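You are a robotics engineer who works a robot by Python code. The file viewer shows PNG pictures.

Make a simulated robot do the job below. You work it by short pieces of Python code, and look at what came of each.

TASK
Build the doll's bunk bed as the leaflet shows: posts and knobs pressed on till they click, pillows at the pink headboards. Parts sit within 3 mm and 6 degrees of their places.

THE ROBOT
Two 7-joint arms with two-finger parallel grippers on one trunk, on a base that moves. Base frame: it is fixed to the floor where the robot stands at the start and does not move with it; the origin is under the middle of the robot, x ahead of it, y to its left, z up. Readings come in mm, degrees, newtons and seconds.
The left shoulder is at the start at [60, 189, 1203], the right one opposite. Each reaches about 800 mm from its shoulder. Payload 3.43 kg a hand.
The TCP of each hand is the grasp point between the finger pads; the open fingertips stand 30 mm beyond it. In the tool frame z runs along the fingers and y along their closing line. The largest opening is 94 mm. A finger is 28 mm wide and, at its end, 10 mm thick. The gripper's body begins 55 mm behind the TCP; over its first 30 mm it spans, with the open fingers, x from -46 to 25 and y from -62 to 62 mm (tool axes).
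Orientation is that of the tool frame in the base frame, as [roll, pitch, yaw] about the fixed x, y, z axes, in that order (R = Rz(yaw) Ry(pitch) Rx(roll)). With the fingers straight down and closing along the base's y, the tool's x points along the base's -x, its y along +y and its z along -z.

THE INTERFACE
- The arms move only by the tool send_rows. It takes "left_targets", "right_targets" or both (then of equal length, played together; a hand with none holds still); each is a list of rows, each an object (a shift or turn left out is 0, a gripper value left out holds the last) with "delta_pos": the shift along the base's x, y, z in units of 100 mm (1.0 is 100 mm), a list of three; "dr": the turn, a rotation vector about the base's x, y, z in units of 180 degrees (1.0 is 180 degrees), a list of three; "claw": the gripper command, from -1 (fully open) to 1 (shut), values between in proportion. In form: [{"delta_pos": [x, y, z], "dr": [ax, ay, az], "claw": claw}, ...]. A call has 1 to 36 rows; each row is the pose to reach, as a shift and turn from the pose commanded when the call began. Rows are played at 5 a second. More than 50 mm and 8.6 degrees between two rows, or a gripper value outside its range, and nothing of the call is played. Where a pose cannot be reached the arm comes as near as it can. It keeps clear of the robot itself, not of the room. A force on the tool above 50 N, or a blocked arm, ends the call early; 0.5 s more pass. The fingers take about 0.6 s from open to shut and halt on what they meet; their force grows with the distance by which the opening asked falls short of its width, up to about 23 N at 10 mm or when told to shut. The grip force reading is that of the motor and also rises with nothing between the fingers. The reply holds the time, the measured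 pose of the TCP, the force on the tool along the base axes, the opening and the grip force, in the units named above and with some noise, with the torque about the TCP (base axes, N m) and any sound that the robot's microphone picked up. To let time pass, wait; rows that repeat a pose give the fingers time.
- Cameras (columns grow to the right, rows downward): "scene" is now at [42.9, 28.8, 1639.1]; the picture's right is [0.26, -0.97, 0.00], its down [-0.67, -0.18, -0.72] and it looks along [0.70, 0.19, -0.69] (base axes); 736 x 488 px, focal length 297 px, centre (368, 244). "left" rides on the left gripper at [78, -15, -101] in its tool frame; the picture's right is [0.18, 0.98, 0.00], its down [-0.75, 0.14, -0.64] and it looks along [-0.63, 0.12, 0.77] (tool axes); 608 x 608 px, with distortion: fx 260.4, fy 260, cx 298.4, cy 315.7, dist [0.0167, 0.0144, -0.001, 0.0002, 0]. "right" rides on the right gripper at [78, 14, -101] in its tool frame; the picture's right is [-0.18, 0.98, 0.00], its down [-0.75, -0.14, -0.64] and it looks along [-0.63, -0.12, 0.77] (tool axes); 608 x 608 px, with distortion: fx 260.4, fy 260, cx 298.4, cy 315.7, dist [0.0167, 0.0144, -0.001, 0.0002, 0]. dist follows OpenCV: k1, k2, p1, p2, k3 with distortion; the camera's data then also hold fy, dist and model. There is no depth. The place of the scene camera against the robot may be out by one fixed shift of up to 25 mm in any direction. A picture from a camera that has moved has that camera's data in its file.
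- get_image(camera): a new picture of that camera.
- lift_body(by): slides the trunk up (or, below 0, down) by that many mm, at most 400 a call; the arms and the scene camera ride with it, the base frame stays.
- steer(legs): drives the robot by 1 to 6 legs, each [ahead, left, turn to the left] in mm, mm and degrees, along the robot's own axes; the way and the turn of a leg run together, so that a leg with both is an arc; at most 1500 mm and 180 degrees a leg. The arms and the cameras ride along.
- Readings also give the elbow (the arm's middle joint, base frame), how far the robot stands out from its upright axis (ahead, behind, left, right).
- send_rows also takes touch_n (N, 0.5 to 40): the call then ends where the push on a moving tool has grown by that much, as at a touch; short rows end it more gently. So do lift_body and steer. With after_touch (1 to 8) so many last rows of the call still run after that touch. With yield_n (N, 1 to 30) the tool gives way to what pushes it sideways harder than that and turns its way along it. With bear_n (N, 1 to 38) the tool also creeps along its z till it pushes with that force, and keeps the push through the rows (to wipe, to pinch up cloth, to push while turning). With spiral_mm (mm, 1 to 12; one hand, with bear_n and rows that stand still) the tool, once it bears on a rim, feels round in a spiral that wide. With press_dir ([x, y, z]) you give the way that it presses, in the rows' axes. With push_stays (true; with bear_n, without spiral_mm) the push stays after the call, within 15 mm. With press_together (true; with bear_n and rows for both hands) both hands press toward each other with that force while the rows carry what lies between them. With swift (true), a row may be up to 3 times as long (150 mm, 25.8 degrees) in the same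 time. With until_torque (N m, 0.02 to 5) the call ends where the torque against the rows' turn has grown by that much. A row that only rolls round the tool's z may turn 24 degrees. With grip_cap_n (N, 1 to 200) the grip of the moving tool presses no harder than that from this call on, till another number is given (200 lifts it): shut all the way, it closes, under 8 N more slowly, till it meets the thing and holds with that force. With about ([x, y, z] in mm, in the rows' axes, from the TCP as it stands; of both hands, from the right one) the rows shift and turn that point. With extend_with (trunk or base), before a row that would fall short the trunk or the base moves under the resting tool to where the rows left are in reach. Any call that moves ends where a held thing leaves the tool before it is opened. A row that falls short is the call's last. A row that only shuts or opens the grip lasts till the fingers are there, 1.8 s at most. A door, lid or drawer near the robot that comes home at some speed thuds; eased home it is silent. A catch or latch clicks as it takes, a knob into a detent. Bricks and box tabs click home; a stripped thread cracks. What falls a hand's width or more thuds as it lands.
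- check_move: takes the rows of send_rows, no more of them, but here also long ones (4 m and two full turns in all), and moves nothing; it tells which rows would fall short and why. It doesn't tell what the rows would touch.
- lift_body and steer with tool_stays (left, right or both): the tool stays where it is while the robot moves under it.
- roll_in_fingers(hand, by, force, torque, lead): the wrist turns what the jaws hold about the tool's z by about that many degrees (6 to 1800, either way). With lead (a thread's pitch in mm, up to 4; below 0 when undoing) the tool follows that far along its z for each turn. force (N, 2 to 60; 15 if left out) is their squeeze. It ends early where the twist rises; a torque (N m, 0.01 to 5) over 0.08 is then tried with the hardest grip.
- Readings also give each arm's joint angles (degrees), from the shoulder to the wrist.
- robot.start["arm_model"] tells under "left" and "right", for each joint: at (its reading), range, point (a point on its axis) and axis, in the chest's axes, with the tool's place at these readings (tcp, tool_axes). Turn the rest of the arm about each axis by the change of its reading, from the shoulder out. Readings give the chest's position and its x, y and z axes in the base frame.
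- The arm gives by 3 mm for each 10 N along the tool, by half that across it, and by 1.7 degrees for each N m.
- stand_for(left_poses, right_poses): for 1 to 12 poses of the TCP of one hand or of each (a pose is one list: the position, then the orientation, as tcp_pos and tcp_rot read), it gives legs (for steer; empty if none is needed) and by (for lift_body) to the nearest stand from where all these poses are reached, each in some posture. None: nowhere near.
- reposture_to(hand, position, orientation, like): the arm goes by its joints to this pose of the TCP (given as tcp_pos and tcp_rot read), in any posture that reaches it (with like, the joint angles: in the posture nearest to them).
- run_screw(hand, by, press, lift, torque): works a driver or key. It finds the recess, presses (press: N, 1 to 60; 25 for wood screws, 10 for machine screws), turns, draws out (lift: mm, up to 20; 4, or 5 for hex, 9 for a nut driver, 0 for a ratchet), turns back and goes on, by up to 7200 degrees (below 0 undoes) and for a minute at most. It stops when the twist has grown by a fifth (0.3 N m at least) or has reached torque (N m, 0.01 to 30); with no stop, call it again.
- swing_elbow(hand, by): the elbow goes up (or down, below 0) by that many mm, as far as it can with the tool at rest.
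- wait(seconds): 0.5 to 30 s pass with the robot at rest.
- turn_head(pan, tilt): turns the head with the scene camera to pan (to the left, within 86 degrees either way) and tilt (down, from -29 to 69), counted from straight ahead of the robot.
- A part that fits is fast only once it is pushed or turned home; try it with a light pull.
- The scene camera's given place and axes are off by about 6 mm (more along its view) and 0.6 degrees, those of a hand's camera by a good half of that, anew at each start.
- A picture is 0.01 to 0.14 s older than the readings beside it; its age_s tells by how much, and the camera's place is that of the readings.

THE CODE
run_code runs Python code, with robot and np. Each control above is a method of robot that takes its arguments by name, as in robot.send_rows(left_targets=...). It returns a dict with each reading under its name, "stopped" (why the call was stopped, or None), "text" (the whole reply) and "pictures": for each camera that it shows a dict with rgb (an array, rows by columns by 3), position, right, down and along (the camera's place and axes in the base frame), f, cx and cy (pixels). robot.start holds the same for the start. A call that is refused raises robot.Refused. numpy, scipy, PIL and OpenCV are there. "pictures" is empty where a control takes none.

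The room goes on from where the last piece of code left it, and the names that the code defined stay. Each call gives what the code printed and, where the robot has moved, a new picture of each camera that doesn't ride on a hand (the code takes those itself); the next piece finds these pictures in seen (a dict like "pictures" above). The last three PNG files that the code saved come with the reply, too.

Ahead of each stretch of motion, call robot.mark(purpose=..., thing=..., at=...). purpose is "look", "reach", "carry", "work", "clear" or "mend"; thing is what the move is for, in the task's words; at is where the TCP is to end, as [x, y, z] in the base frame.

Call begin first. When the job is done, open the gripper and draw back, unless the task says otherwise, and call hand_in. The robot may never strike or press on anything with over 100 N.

Request:
begin()

```text
The code runs in /workdir/runs/start0.
time_s: 0.0
left_tcp_pos: [238.5, 500.0, 946.6]
left_tcp_rot: [-179.9, 0.0, -180.0]
left_ft_force: [-0.4, -0.1, 0.3]
left_ft_torque: [0.0, 0.02, -0.01]
left_gripper_width: 93.9
left_gripper_force: 0.0
left_joint angles: [60.2, 30.1, 27.8, 102.2, 0.0, 19.9, -60.1]
left_elbow: [175.6, 388.1, 1393.7]
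right_tcp_pos: [319.6, -139.1, 950.0]
right_tcp_rot: [-179.9, -0.1, -180.0]
right_ft_force: [-0.4, 0.1, 0.5]
right_ft_torque: [0.03, -0.04, 0.04]
right_gripper_width: 93.8
right_gripper_force: 0.0
right_joint angles: [-10.6, 20.6, 31.7, 121.9, 0.0, 5.8, 10.6]
right_elbow: [258.6, -151.0, 1420.5]
trunk travel left (down, up): [-775.0, 215.0]
robot x, y, heading: [-2.0, -0.8, 0.1]
stands out: [367.0, 230.0, 562.0, 264.0]
chest position: [1.2, 1.2, 1201.5]
chest axes: [[1.0, 0.0, -0.001], [0.0, 1.0, -0.0012], [0.001, 0.0012, 1.0]]
head pan, tilt: [14.9, 43.6]
at 0 s; pictures: scene
```

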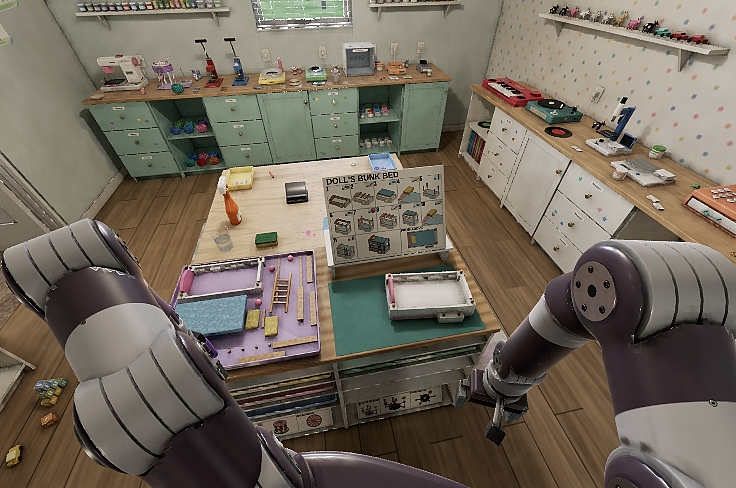

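```python
from PIL import Image
import cv2, os
print(robot.start.keys())
print(robot.start['arm_model'])
def save(name, rgb, box=None, scale=1):
    im = Image.fromarray(np.asarray(rgb).astype(np.uint8))
    if box: im = im.crop(box)
    if scale!=1: im = im.resize((int(im.width*scale), int(im.height*scale)), Image.LANCZOS)
    im.save(name)
r = robot.get_image(camera='scene')
print(r.keys())
S0 = r['pictures']['scene']
print({k:v for k,v in S0.items() if k!='rgb'})
save('a.png', S0['rgb'], (310,155,470,275), 7)
save('b.png', S0['rgb'], (160,235,500,385), 4)
rl = robot.get_image(camera='left'); rr = robot.get_image(camera='right')
save('c.png', np.hstack([rl['pictures']['left']['rgb'], rr['pictures']['right']['rgb']]))
print({k:v for k,v in rl['pictures']['left'].items() if k!='rgb'})
```

```text
dict_keys(['stopped', 'text', 'time_s', 'left_tcp_pos', 'left_tcp_rot', 'left_ft_force', 'left_ft_torque', 'left_gripper_width', 'left_gripper_force', 'left_joint angles', 'left_elbow', 'right_tcp_pos', 'right_tcp_rot', 'right_ft_force', 'right_ft_torque', 'right_gripper_width', 'right_gripper_force', 'right_joint angles', 'right_elbow', 'trunk travel left (down, up)', 'robot x, y, heading', 'stands out', 'chest position', 'chest axes', 'head pan, tilt', 'pictures', 'arm_model'])
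{'left': {'at': [60.16, 30.12, 27.77, 102.2, -0.01, 19.9, -60.15], 'range': [[-129.0, 129.0], [-18.0, 155.0], [-26.0, 95.0], [2.0, 147.0], [-164.0, 164.0], [-115.0, 55.0], [-172.0, 172.0]], 'point': [[58.9, 187.5, -99.3], [58.8, 187.4, 0.7], [98.3, 256.4, 138.1], [174.4, 388.9, 193.4], [205.3, 442.9, 123.9], [236.7, 497.4, -49.0], [236.7, 497.5, -119.0]], 'axis': [[-0.001, -0.0012, 1.0], [-0.8674, 0.4976, -0.0003], [-0.8674, 0.4976, -0.0003], [-0.8674, 0.4976, -0.0003], [-0.1704, -0.2965, 0.9397], [-0.8673, 0.4978, -0.0002], [-0.001, -0.0013, 1.0]], 'slides': [False, False, False, False, False, False, False], 'tcp': [236.8, 497.7, -254.0], 'tool_axes': [[-1.0, 0.0, -0.001], [0.0, 1.0, 0.0013], [0.001, 0.0013, -1.0]]}, 'right': {'at': [-10.62, 20.59, 31.71, 121.93, -0.01, 5.77, 10.62], 'range': [[-129.0, 129.0], [-18.0, 155.0], [-26.0, 95.0], [2.0, 147.0], [-164.0, 164.0], [-115.0, 55.0], [-172.0, 172.0]], 'point': [[58.9, -190.1, -99.8], [58.8, -190.2, 0.2], [113.5, -180.1, 148.9], [257.8, -153.1, 218.7], [300.3, -145.1, 136.2], [318.7, -141.5, -46.8], [318.8, -141.4, -116.8]], 'axis': [[0.001, 0.0012, -1.0], [-0.1843, 0.9829, 0.001], [-0.1843, 0.9829, 0.001], [-0.1843, 0.9829, 0.001], [0.0998, 0.0197, -0.9948], [-0.1844, 0.9828, 0.001], [0.0009, 0.0011, -1.0]], 'slides': [False, False, False, False, False, False, False], 'tcp': [318.9, -141.2, -251.8], 'tool_axes': [[-1.0, -0.0001, -0.0009], [-0.0001, 1.0, 0.0011], [0.0009, 0.0011, -1.0]]}}
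dict_keys(['stopped', 'text', 'taken', 'pictures'])
{'position': array([  42.9,   28.8, 1639.1]), 'right': array([ 2.572e-01, -9.664e-01,  9.000e-04]), 'down': array([-0.6671, -0.1782, -0.7234]), 'along': array([ 0.6992,  0.1855, -0.6905]), 'f': 296.8, 'cx': 368.0, 'cy': 244.0, 'age_s': 0.087}
{'position': array([ 163. ,  485.2, 1047.8]), 'right': array([-0.1843,  0.9829, -0.0017]), 'down': array([0.7538, 0.1424, 0.6415]), 'along': array([ 0.6307,  0.117 , -0.7672]), 'f': 260.4, 'cx': 298.4, 'cy': 315.7, 'fy': 260.0, 'dist': array([ 0.0167,  0.0144, -0.001 ,  0.0002,  0.    ]), 'model': 'radial', 'age_s': 0.085}
at 0 s; pictures: a.png, b.png, c.png
```

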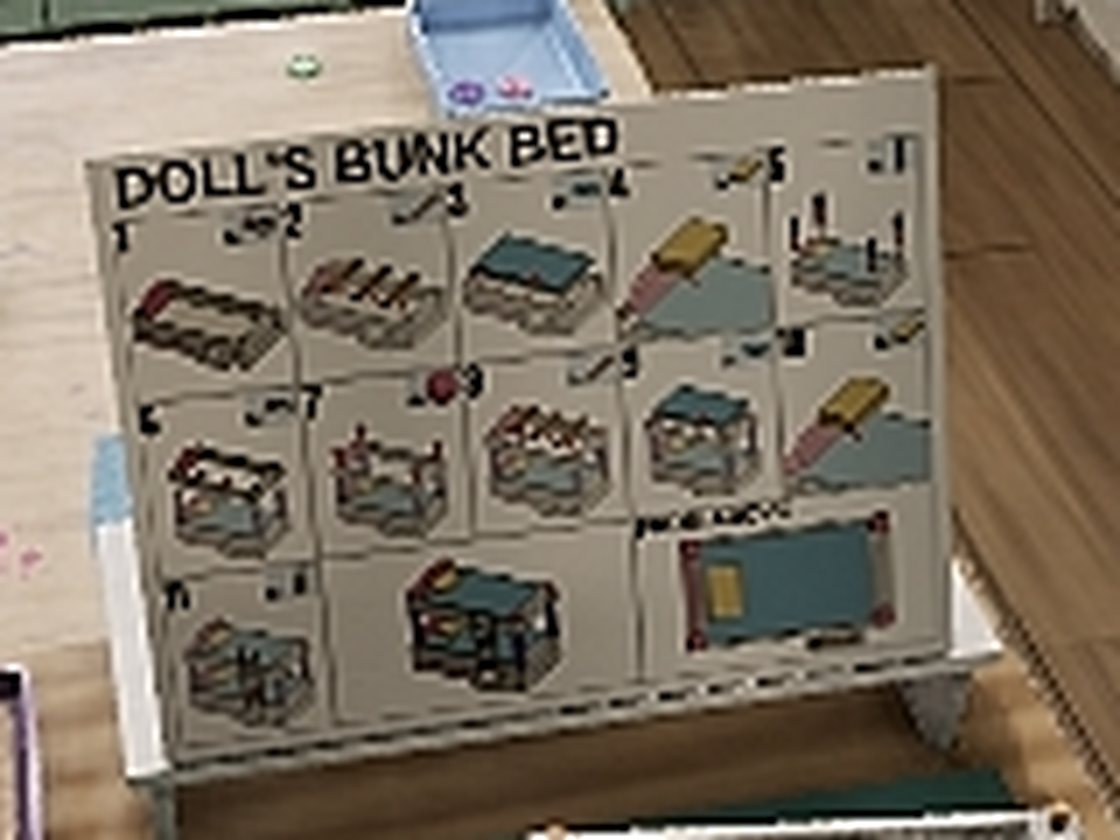

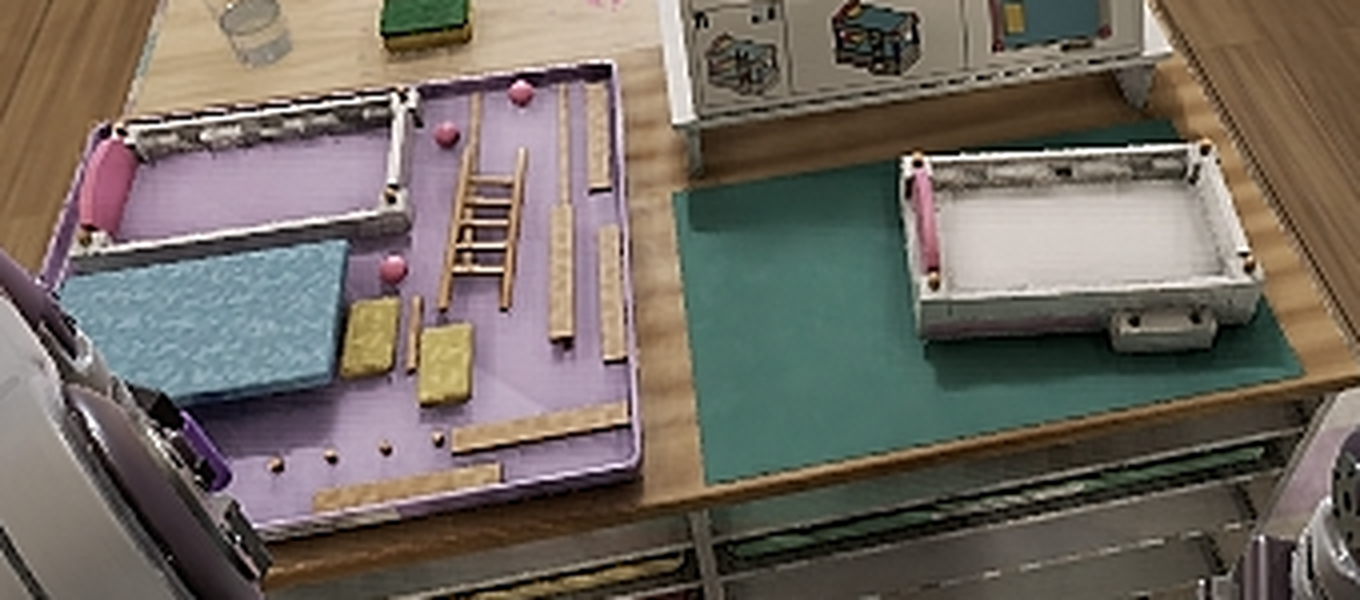

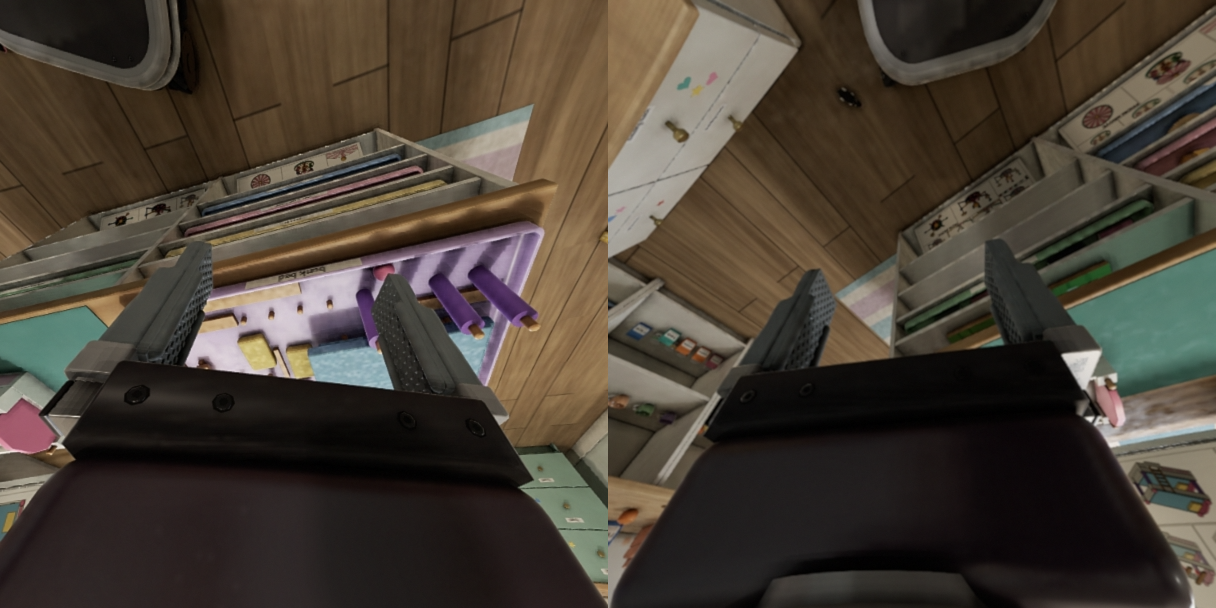

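```python
from scipy.spatial.transform import Rotation as Rot
L0 = rl['pictures']['left']; R0 = rr['pictures']['right']
def ray(P, u, v):
    if 'dist' in P:
        K = np.array([[P['f'],0,P['cx']],[0,P['fy'],P['cy']],[0,0,1.]])
        x,y = cv2.undistortPoints(np.array([[[u,v]]],float), K, np.array(P['dist'],float))[0,0]
    else:
        x,y = (u-P['cx'])/P['f'], (v-P['cy'])/P['f']
    d = np.array(P['along'])+x*np.array(P['right'])+y*np.array(P['down'])
    return np.array(P['position'],float), d/np.linalg.norm(d)
def onz(P,u,v,z):
    o,d = ray(P,u,v); return o+d*(z-o[2])/d[2]
def proj(P,X):
    X = np.atleast_2d(np.array(X,float))-np.array(P['position'])
    c = np.stack([X@np.array(P['right']),X@np.array(P['down']),X@np.array(P['along'])],1)
    x,y = c[:,0]/c[:,2], c[:,1]/c[:,2]
    if 'dist' in P:
        k1,k2,p1,p2,k3 = P['dist']; r2=x*x+y*y; g=1+k1*r2+k2*r2*r2+k3*r2**3
        x,y = x*g+2*p1*x*y+p2*(r2+2*x*x), y*g+p1*(r2+2*y*y)+2*p2*x*y
        return np.stack([P['f']*x+P['cx'],P['fy']*y+P['cy']],1).squeeze()
    return np.stack([P['f']*x+P['cx'],P['f']*y+P['cy']],1).squeeze()
def tri(obs):
    A=np.zeros((3,3)); b=np.zeros(3)
    rs=[ray(*o) for o in obs]
    for o,d in rs:
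        M=np.eye(3)-np.outer(d,d); A+=M; b+=M@o
    X=np.linalg.solve(A,b)
    return X, [float(np.linalg.norm(np.cross(X-o,d))) for o,d in rs]
np.set_printoptions(precision=1, suppress=True)
# small pegs in tray
for s,l in [((229.3,351.3),(330,303)),((242.8,349.2),(300,311)),((256.3,347.2),(270,318)),((269.5,344.8),(243,323))]:
    print(tri([(S0,*s),(L0,*l)]))
print(tri([(S0,336,355),(L0,88,307)]))
save('a.png', L0['rgb'][::-1,::-1], (30,200,450,450), 3)
save('b.png', S0['rgb'], (160,240,330,380), 7)
save('c.png', S0['rgb'], (370,255,500,340), 9)
```

```text
(array([357.8, 560.5, 766.2]), [7.092067551083609, 7.092067551083547])
(array([374.4, 522.6, 769.9]), [8.220485501725042, 8.220485501725088])
(array([390.6, 484. , 773.2]), [8.83331316636134, 8.833313166361329])
(array([409. , 448.6, 771. ]), [8.29177592499606, 8.291775924996138])
(array([436.2, 236.5, 755.5]), [5.338036911699695, 5.3380369116995885])
at 0 s; pictures: a.png, b.png, c.png
```

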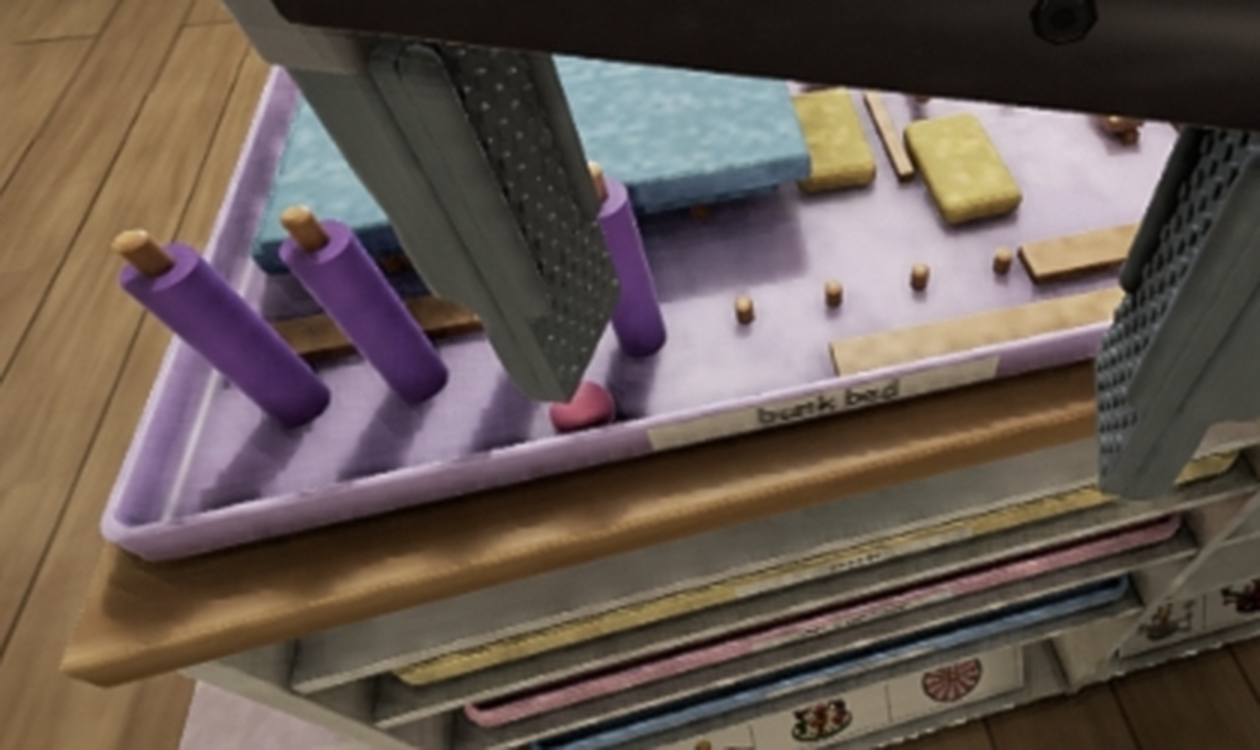

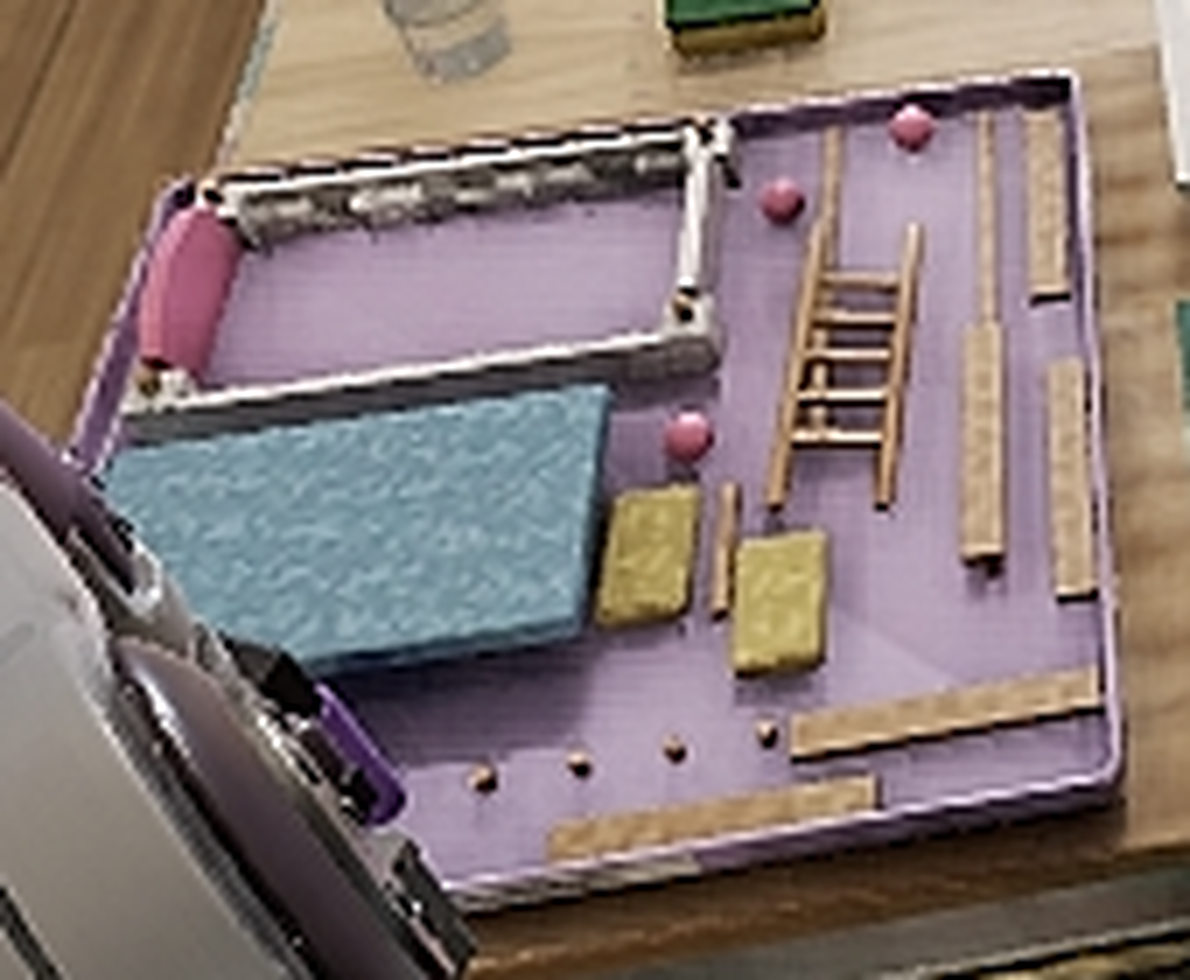

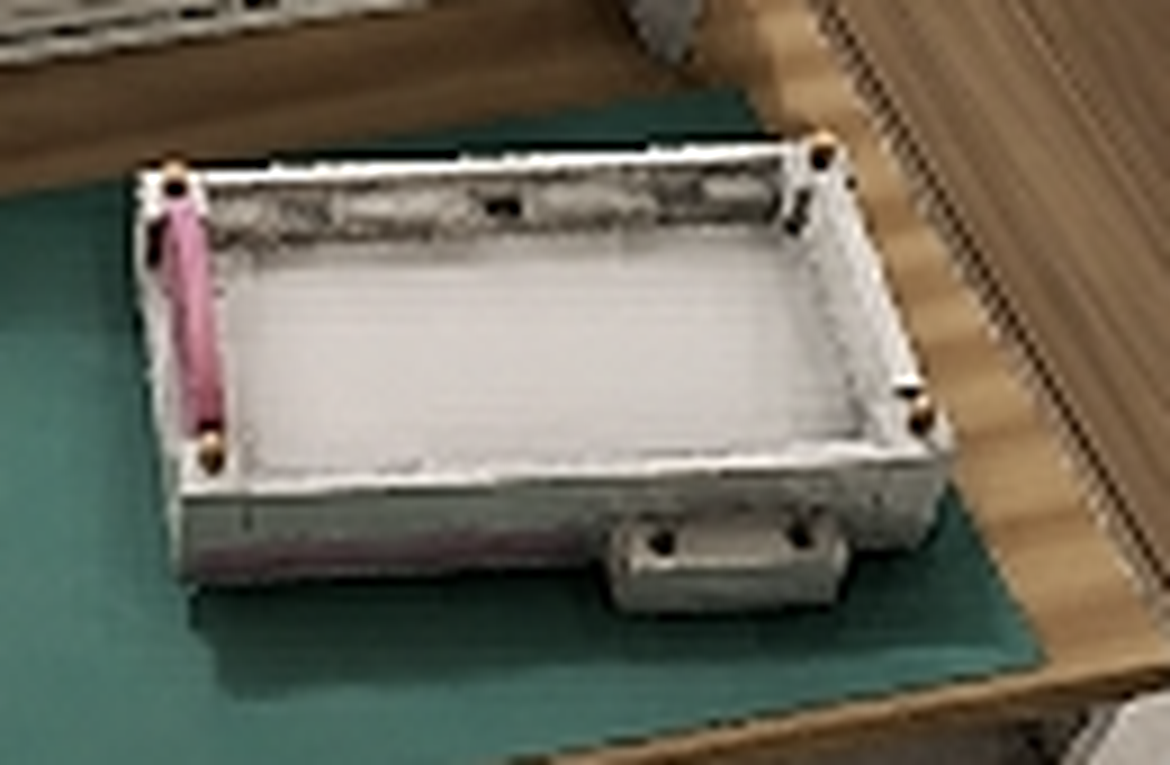

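```python
for n,(u,v),z in [('table FR',(500,328.5),750),('table front mid',(320,362),750),('table front L',(228,379),750),('mat FL',(336,355),752),('mat FR',(486,329),752),('mat BL',(328.5,283),752),('mat BR',(452,265),752),
   ('peg BL',(389.3,274.5),820),('peg BR',(461.2,271.2),820),('peg FL',(393.5,304.5),820),('peg FR',(472.3,300.3),820),
   ('tray FR',(320,351),770),('tray BR',(313.5,250.5),770),('tray BL',(185,266),770),('leaflet BL',(333,264),790),('leaflet BR',(445,249),790)]:
    print(n, onz(S0,u,v,z))
print(onz(L0,556,182,750), onz(L0,540,228,770), onz(L0,88,297,750))
# top-down rectified view
def ortho(P, z, x0,x1,y0,y1, res=1.0, yaw=0, org=(0,0)):
    xs=np.arange(x1,x0,-res); ys=np.arange(y1,y0,-res)
    X,Y=np.meshgrid(xs,ys,indexing='ij')
    c,s=np.cos(np.radians(yaw)),np.sin(np.radians(yaw))
    W=np.stack([org[0]+c*X.ravel()-s*Y.ravel(),org[1]+s*X.ravel()+c*Y.ravel(),np.full(X.size,z)],1)
    uv=proj(P,W).reshape(X.shape+(2,)).astype(np.float32)
    return cv2.remap(np.ascontiguousarray(P['rgb']),uv[...,0],uv[...,1],cv2.INTER_CUBIC)
save('a.png', ortho(S0,755,0,1200,-500,1000,1.25))
```

```text
table FR [ 661.7 -263.9  750. ]
table front mid [399.5 275.1 750. ]
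table front L [282.1 517.2 750. ]
mat FL [432.4 234.7 752. ]
mat FR [ 646.4 -218.1  752. ]
mat BL [694.7 357.  752. ]
mat BR [910.1 -91.6 752. ]
peg BL [738.1 133.6 820. ]
peg BR [ 821.2 -116.6  820. ]
peg FL [615.1  93.5 820. ]
peg FR [ 699.3 -157.2  820. ]
tray FR [423.9 282.3 770. ]
tray BR [826.9 470.5 770. ]
tray BL [616.1 925.3 770. ]
leaflet BL [759.4 358.9 790. ]
leaflet BR [955.1 -53.7 790. ]
[185.9 754.6 750. ] [224.9 756.8 770. ] [429.  237.5 750. ]
at 0 s; pictures: a.png
```

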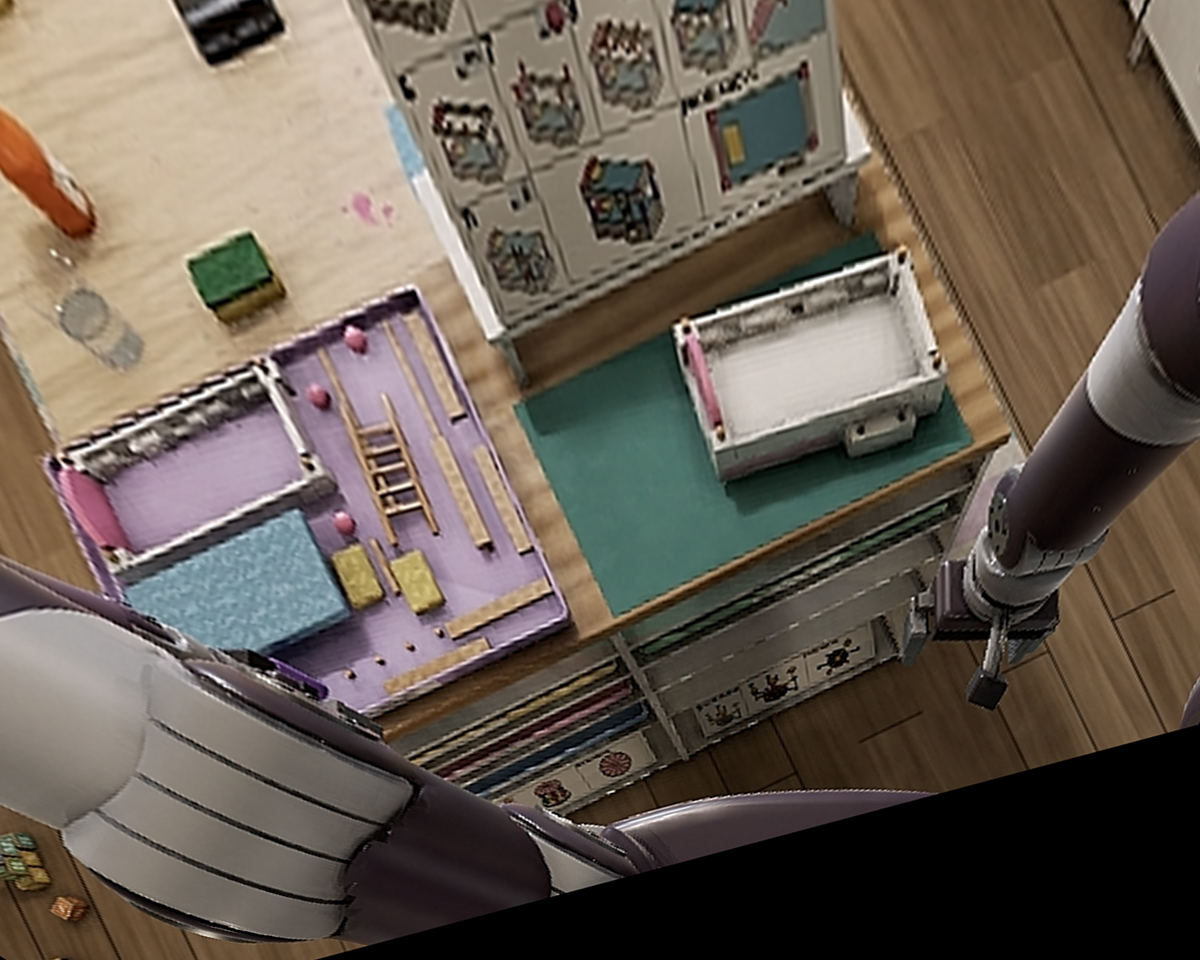

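```python
print(R0['position'])
for z in (100,200,300):
    print(z,[onz(R0,u,v,z) for u,v in [(254,10),(265,55),(295,84),(350,78),(425,42),(447,5)]], [onz(L0,u,v,z) for u,v in [(0,45),(145,92),(178,70),(185,10),(195,90)]])
print('floor corner', onz(L0,378,130,0), onz(R0,292,237,0), onz(R0,438,137,0))
print('shelf', onz(S0,345,428,0), onz(S0,455,403,0))
try:
    r=robot.stand_for(left_poses=[[640,610,790,180,0,-154.5]]); print(r['text'])
    r=robot.stand_for(left_poses=[[760,520,790,180,0,-154.5]]); print(r['text'])
    r=robot.stand_for(right_poses=[[820,-116,830,180,0,-154.5],[820,-116,1000,180,0,-154.5]]); print(r['text'])
except Exception as e: print(e)
save('a.png', R0['rgb'][::-1,::-1], None, 2)
```

```text
[ 244.7 -125.4 1048.8]
100 [array([  88.5, -204.9,  100. ]), array([ 159.7, -198.9,  100. ]), array([ 224.7, -133.9,  100. ]), array([241.2,  11.5, 100. ]), array([216.3, 194.5, 100. ]), array([170.3, 233.5, 100. ])] [array([ 237. , -237.9,  100. ]), array([242.4,  75.4, 100. ]), array([180.6, 167.9, 100. ]), array([ 78.1, 198.6, 100. ]), array([210.3, 207.3, 100. ])]
200 [array([ 105. , -196.5,  200. ]), array([ 168.6, -191.1,  200. ]), array([ 226.8, -133. ,  200. ]), array([241.5,  -2.9, 200. ]), array([219.3, 160.8, 200. ]), array([178.2, 195.7, 200. ])] [array([ 229.2, -161.6,  200. ]), array([234. , 118.6, 200. ]), array([178.8, 201.4, 200. ]), array([ 87. , 228.8, 200. ]), array([205.3, 236.6, 200. ])]
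300 [array([ 121.4, -188.1,  300. ]), array([ 177.6, -183.4,  300. ]), array([ 228.9, -132.1,  300. ]), array([241.9, -17.3, 300. ]), array([222.3, 127.1, 300. ]), array([186. , 157.8, 300. ])] [array([221.4, -85.3, 300. ]), array([225.7, 161.9, 300. ]), array([176.9, 234.9, 300. ]), array([ 96. , 259.1, 300. ]), array([200.3, 266. , 300. ])]
floor corner [202.5 754.    0. ] [ 680.  -237.6    0. ] [437.6 301.9   0. ]
shelf [425.3 244.5   0. ] [ 677.4 -265.1    0. ]
legs: [[75.0, 225.0, 0.0], [0.0, 0.0, -30.0]]
by: -200.0
legs: [[150.0, 225.0, 0.0], [0.0, 0.0, -60.0]]
by: -200.0
legs: [[225.0, 0.0, 0.0], [0.0, 0.0, 30.0]]
by: 0.0
at 0 s; pictures: scene, a.png
```

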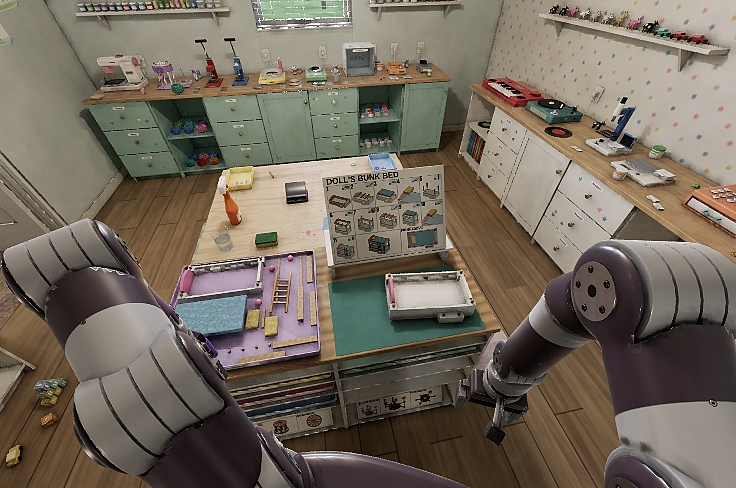

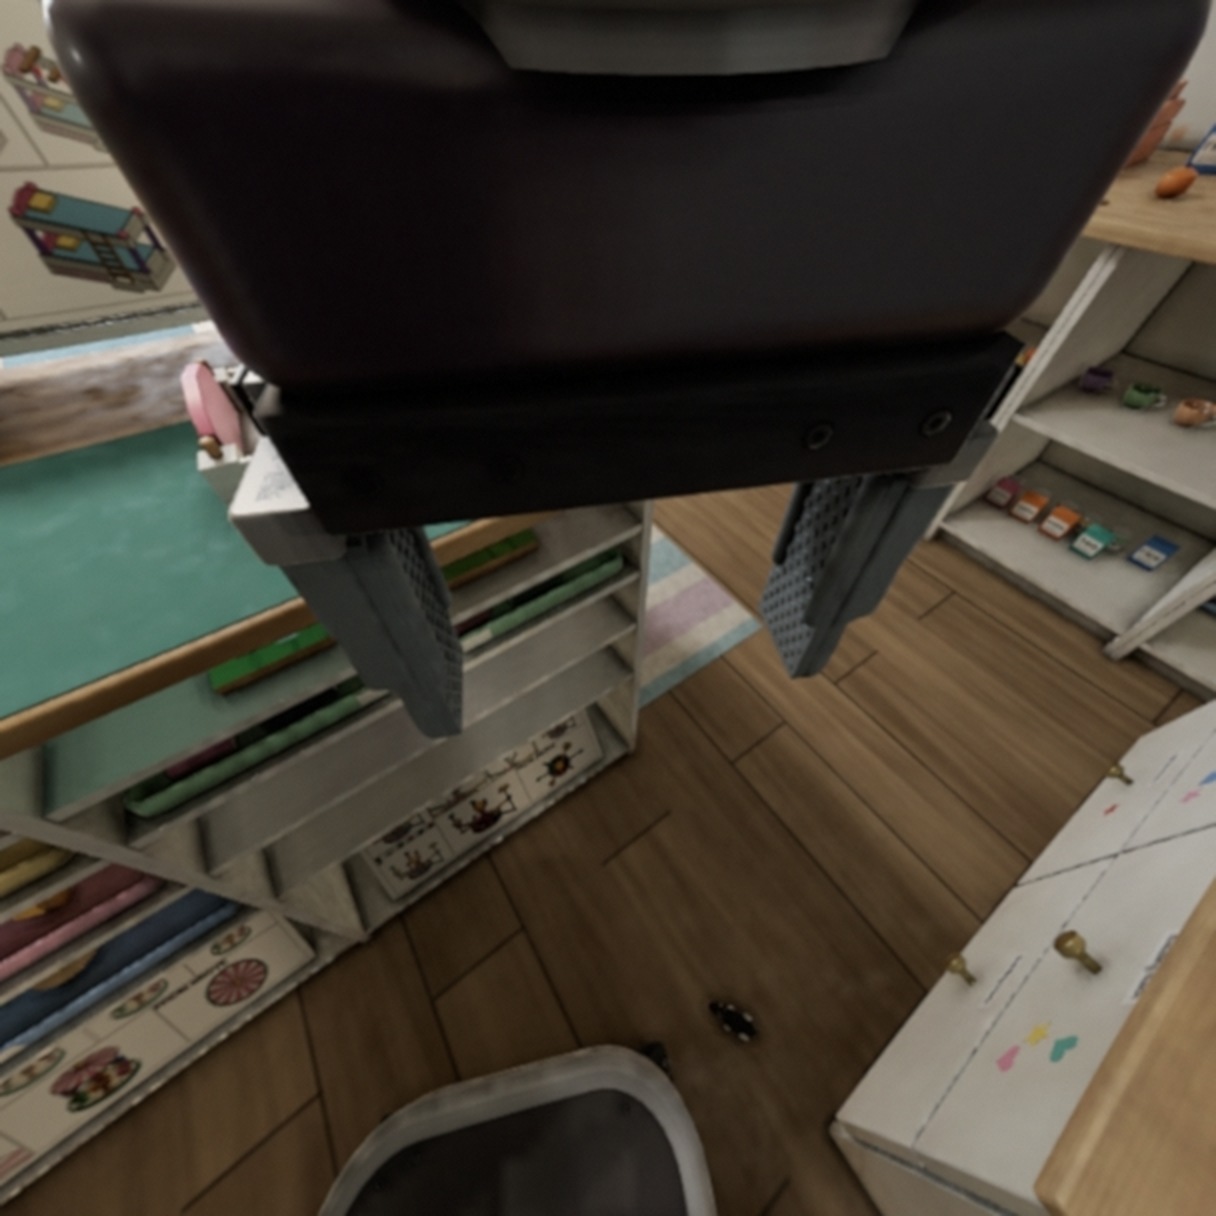

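```python
import time
TH=25.7
def tb(X):
    c,s=np.cos(np.radians(TH)),np.sin(np.radians(TH)); X=np.array(X,float)
    return np.array([c*X[0]+s*X[1],-s*X[0]+c*X[1],*X[2:]])
def bt(X):
    c,s=np.cos(np.radians(TH)),np.sin(np.radians(TH)); X=np.array(X,float)
    return np.array([c*X[0]-s*X[1],s*X[0]+c*X[1],*X[2:]])
print('car', tb(onz(R0,241,98,10)))
fl=lambda x,y:(607-(30+(x+.5)/3-.5),607-(200+(y+.5)/3-.5))
sb=lambda x,y:(160+(x+.5)/7-.5,240+(y+.5)/7-.5)
pairs={'matt NR':((582,622),(808,152)),'peg1':((482,775),(743,302)),'peg2':((578,760),(833,287)),'peg3':((673,745),(919,270)),'peg4':((767,730),(1001,254)),
'pillow NL':((736,660),(945,207)),'pillow NR':((824,655),(1020,192)),'slat':((792,748),(1035,270)),'slatb':((790,717),(1020,245)),'slat2':((552,828),(832,342))}
for k,(s,l) in pairs.items():
    X,e=tri([(S0,*sb(*s)),(L0,*fl(*l))]); print(k,tb(X),np.round(e,1))
for x,y in [(300,410),(415,385),(640,338),(582,405)]: print('post base',tb(onz(L0,*fl(x,y),762)))
imgs=[robot.get_image(camera='left')['pictures']['left']['rgb'].astype(float) for i in range(6)]
m=np.mean(imgs,0); m=255*(m/255)**0.7
save('a.png', m[::-1,::-1], (90,205,350,335), 5)
imgs=[robot.get_image(camera='scene')['pictures']['scene']['rgb'].astype(float) for i in range(8)]
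m=np.mean(imgs,0)
save('b.png', m, (320,160,450,270), 9)
```

```text
car [  70.4 -368.2   10. ]
matt NR [612.  305.  809.8] [8.8 8.8]
peg1 [562.9 348.8 777.2] [7. 7.]
peg2 [564.1 308.8 773.6] [6.6 6.6]
peg3 [564.6 268.3 772.1] [6.7 6.7]
peg4 [565.2 227.7 770.5] [6.7 6.7]
pillow NL [600.3 242.9 773. ] [5.6 5.6]
pillow NR [597.4 203.8 773.5] [7.7 7.7]
slat [553.9 216.  769.4] [5.8 5.8]
slatb [568.3 217.3 771.4] [6. 6.]
slat2 [536.2 316.9 770.9] [7.3 7.3]
post base [575.2 536.2 762. ]
post base [575.5 492.2 762. ]
post base [575.2 398.2 762. ]
post base [547. 425. 762.]
at 0 s; pictures: a.png, b.png
```

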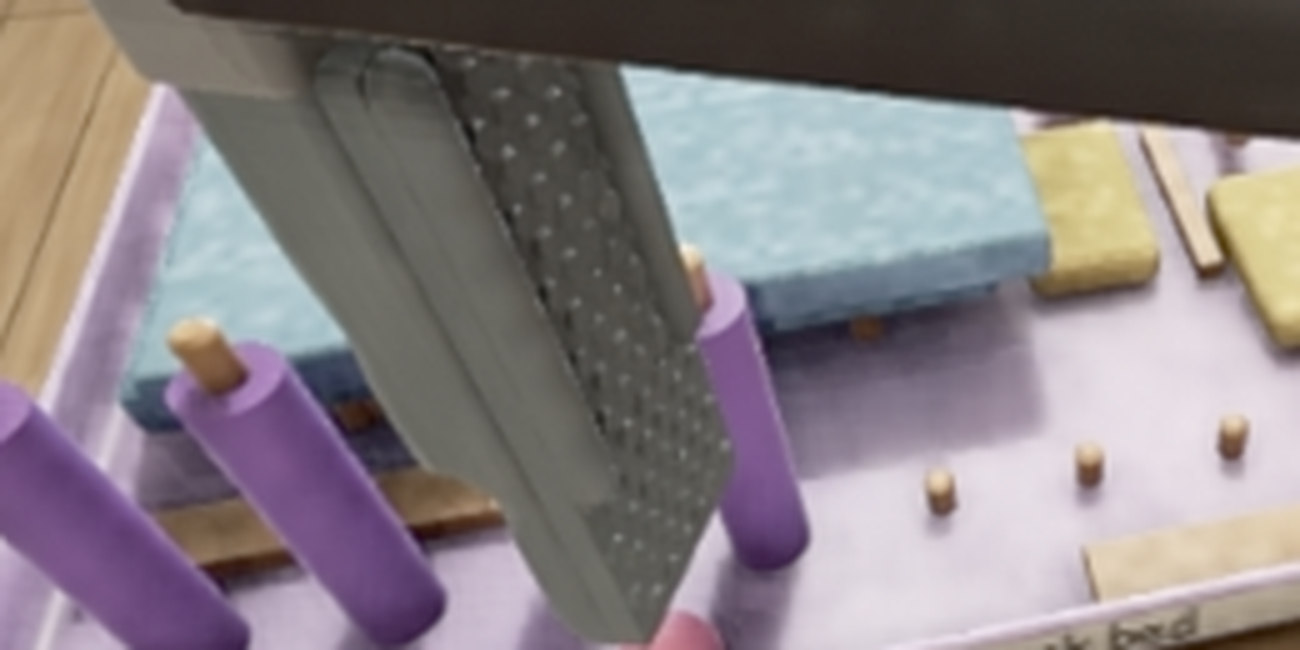

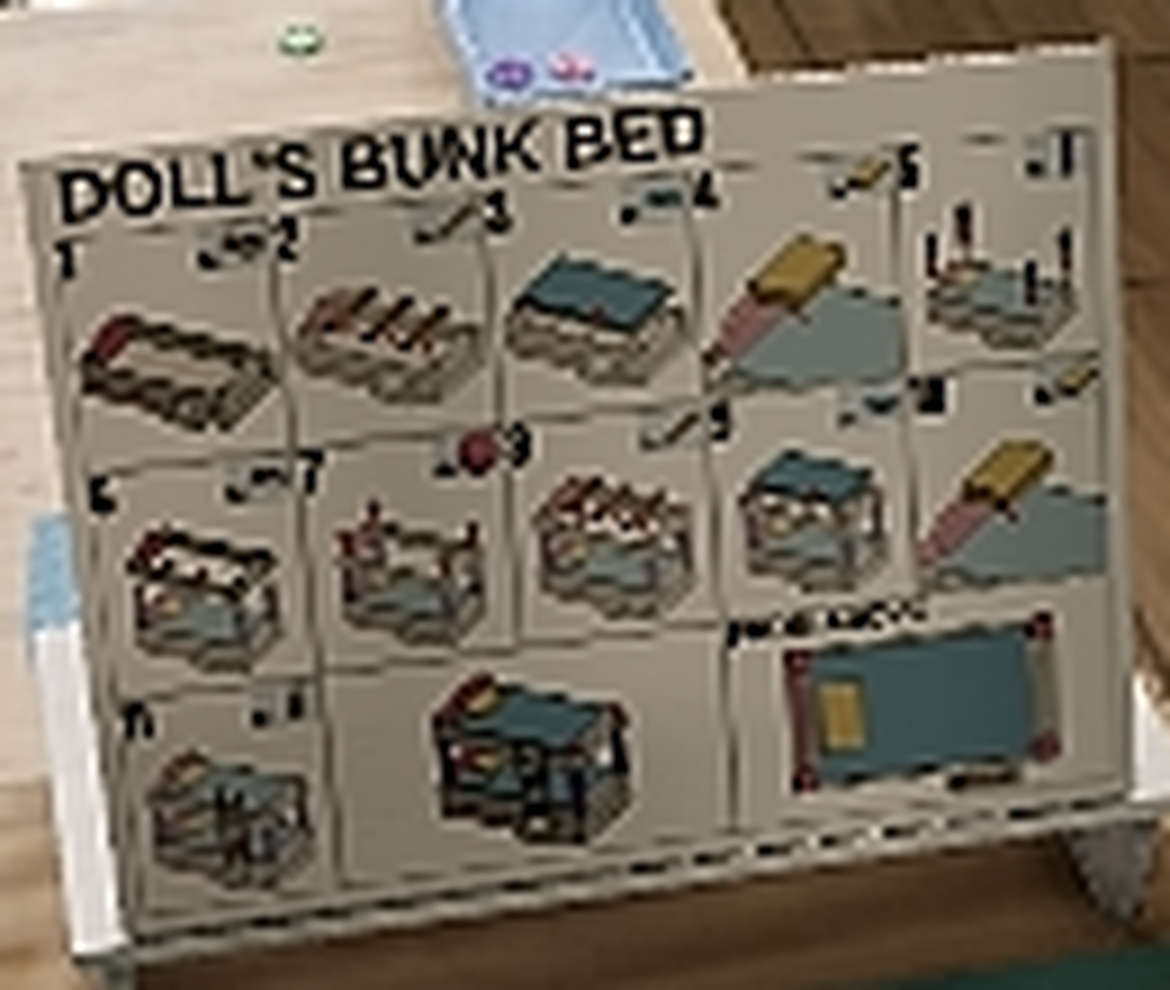

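```python
ST={}
def upd(r):
    for k,v in r.items():
        if k not in('pictures',): ST[k]=v
    return r
upd(robot.start)
def Rz(d): return Rot.from_euler('z',d,degrees=True).as_matrix()
def Ry(d): return Rot.from_euler('y',d,degrees=True).as_matrix()
def Rx(d): return Rot.from_euler('x',d,degrees=True).as_matrix()
RD=np.diag([-1.,1,-1]); RT=Rz(TH)
def ori(yaw=0,pitch=0,roll=0): return Rz(yaw)@Ry(-pitch)@Rx(roll)@RD   # table frame
def pose(h):  # measured, table frame
    return tb(ST[h+'_tcp_pos']), RT.T@Rot.from_euler('xyz',ST[h+'_tcp_rot'],degrees=True).as_matrix()
def ypr(R):
    e=Rot.from_matrix(R@RD.T).as_euler('ZYX',degrees=True); return np.array([e[0],-e[1],e[2]])
def stand():
    x,y,h=ST['robot x, y, heading']; return np.array([*tb([x,y]),h-TH])
def show(h='right'):
    p,R=pose(h); print(h,'t',ST['time_s'],'pos',p,'ypr',ypr(R),'w',ST[h+'_gripper_width'],'gf',ST[h+'_gripper_force'],'F',tb(ST[h+'_ft_force']),'T',np.round(tb(ST[h+'_ft_torque'])*1000),'J',ST[h+'_joint angles'],'stop',ST['stopped'])
def leg_to(a,b,hd):
    s=stand(); d=Rz(-s[2])[:2,:2]@np.array([a-s[0],b-s[1]]); th=hd-s[2]
    if abs(th)>1e-3:
        t=np.radians(th); d=Rz(-th/2)[:2,:2]@d*(t/2)/np.sin(t/2)
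    return [float(d[0]),float(d[1]),float(th)]
def TP(P):  # picture with camera in table frame
    Q=dict(P)
    for k in('position','right','down','along'): Q[k]=tb(P[k])
    return Q
PICS={}
def snap(cam,name=None,n=3):
    Ps=[robot.get_image(camera=cam)['pictures'][cam] for i in range(n)]
    P=TP(Ps[-1]); P['rgb']=np.mean([p['rgb'].astype(np.float32) for p in Ps],0).round().astype(np.uint8)
    for k in('position','right','down','along'): P[k]=tb(np.mean([p[k] for p in Ps],0))
    P['cam']=cam
    if cam!='scene': P['tcp']=pose(cam)
    if name: PICS[name]=P
    return P
PICS['S0']=TP(S0); PICS['L0']=TP(L0); PICS['R0']=TP(R0)
lg=leg_to(215,40,0); print(lg)
robot.mark(purpose='reach',thing="doll's bunk bed parts",at=[float(v) for v in bt([535,-99,950])])
r=upd(robot.steer(legs=[lg])); print(r['text']); print(stand())
```

```text
[204.62110748062472, 87.69988687542232, 25.599999999999998]
time_s: 2.2
left_tcp_pos: [184.4, 687.9, 945.9]
left_tcp_rot: [-179.8, -0.2, -154.6]
left_ft_force: [-0.8, 0.2, 0.0]
left_ft_torque: [-0.03, 0.01, 0.0]
left_gripper_width: 93.9
left_gripper_force: 0.1
left_joint angles: [60.1, 30.2, 27.7, 102.1, -0.1, 20.0, -60.0]
left_elbow: [172.2, 562.9, 1397.3]
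right_tcp_pos: [532.2, 147.3, 949.7]
right_tcp_rot: [-179.7, -0.2, -154.5]
right_ft_force: [-0.1, 0.4, 0.3]
right_ft_torque: [-0.01, -0.03, 0.0]
right_gripper_width: 93.8
right_gripper_force: 0.0
right_joint angles: [-10.7, 20.7, 31.7, 121.8, -0.6, 5.9, 11.3]
right_elbow: [483.1, 107.1, 1420.8]
trunk travel left (down, up): [-775.0, 215.0]
robot x, y, heading: [183.1, 132.3, 25.4]
stands out: [368.0, 249.0, 563.0, 263.0]
chest position: [184.1, 136.0, 1201.9]
chest axes: [[0.903, 0.4296, -0.0018], [-0.4296, 0.903, -0.0018], [0.0009, 0.0024, 1.0]]
head pan, tilt: [14.9, 43.6]
[222.4  39.8  -0.3]
at 2 s; pictures: scene
```

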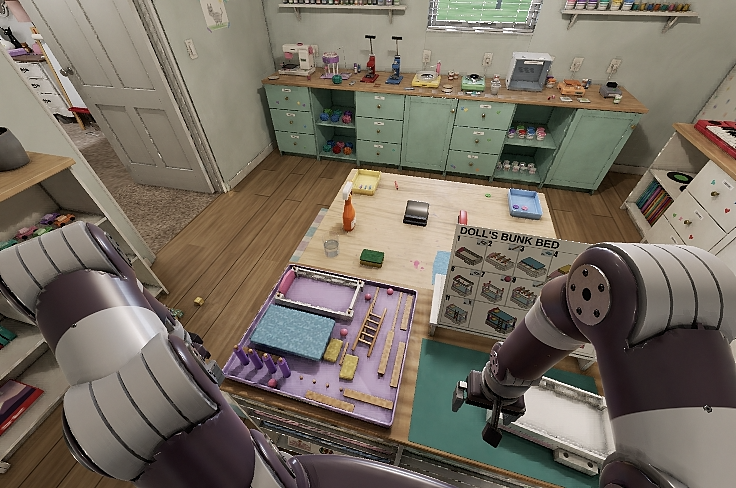

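```python
S1=snap('scene','S1',6); L1=snap('left','L1'); R1=snap('right','R1')
save('a.png', S1['rgb'], (215,255,425,435), 6)
save('b.png', L1['rgb'][::-1,::-1], None, 2)
save('c.png', R1['rgb'][::-1,::-1], None, 2)
```

```text
at 2 s; pictures: a.png, b.png, c.png
```

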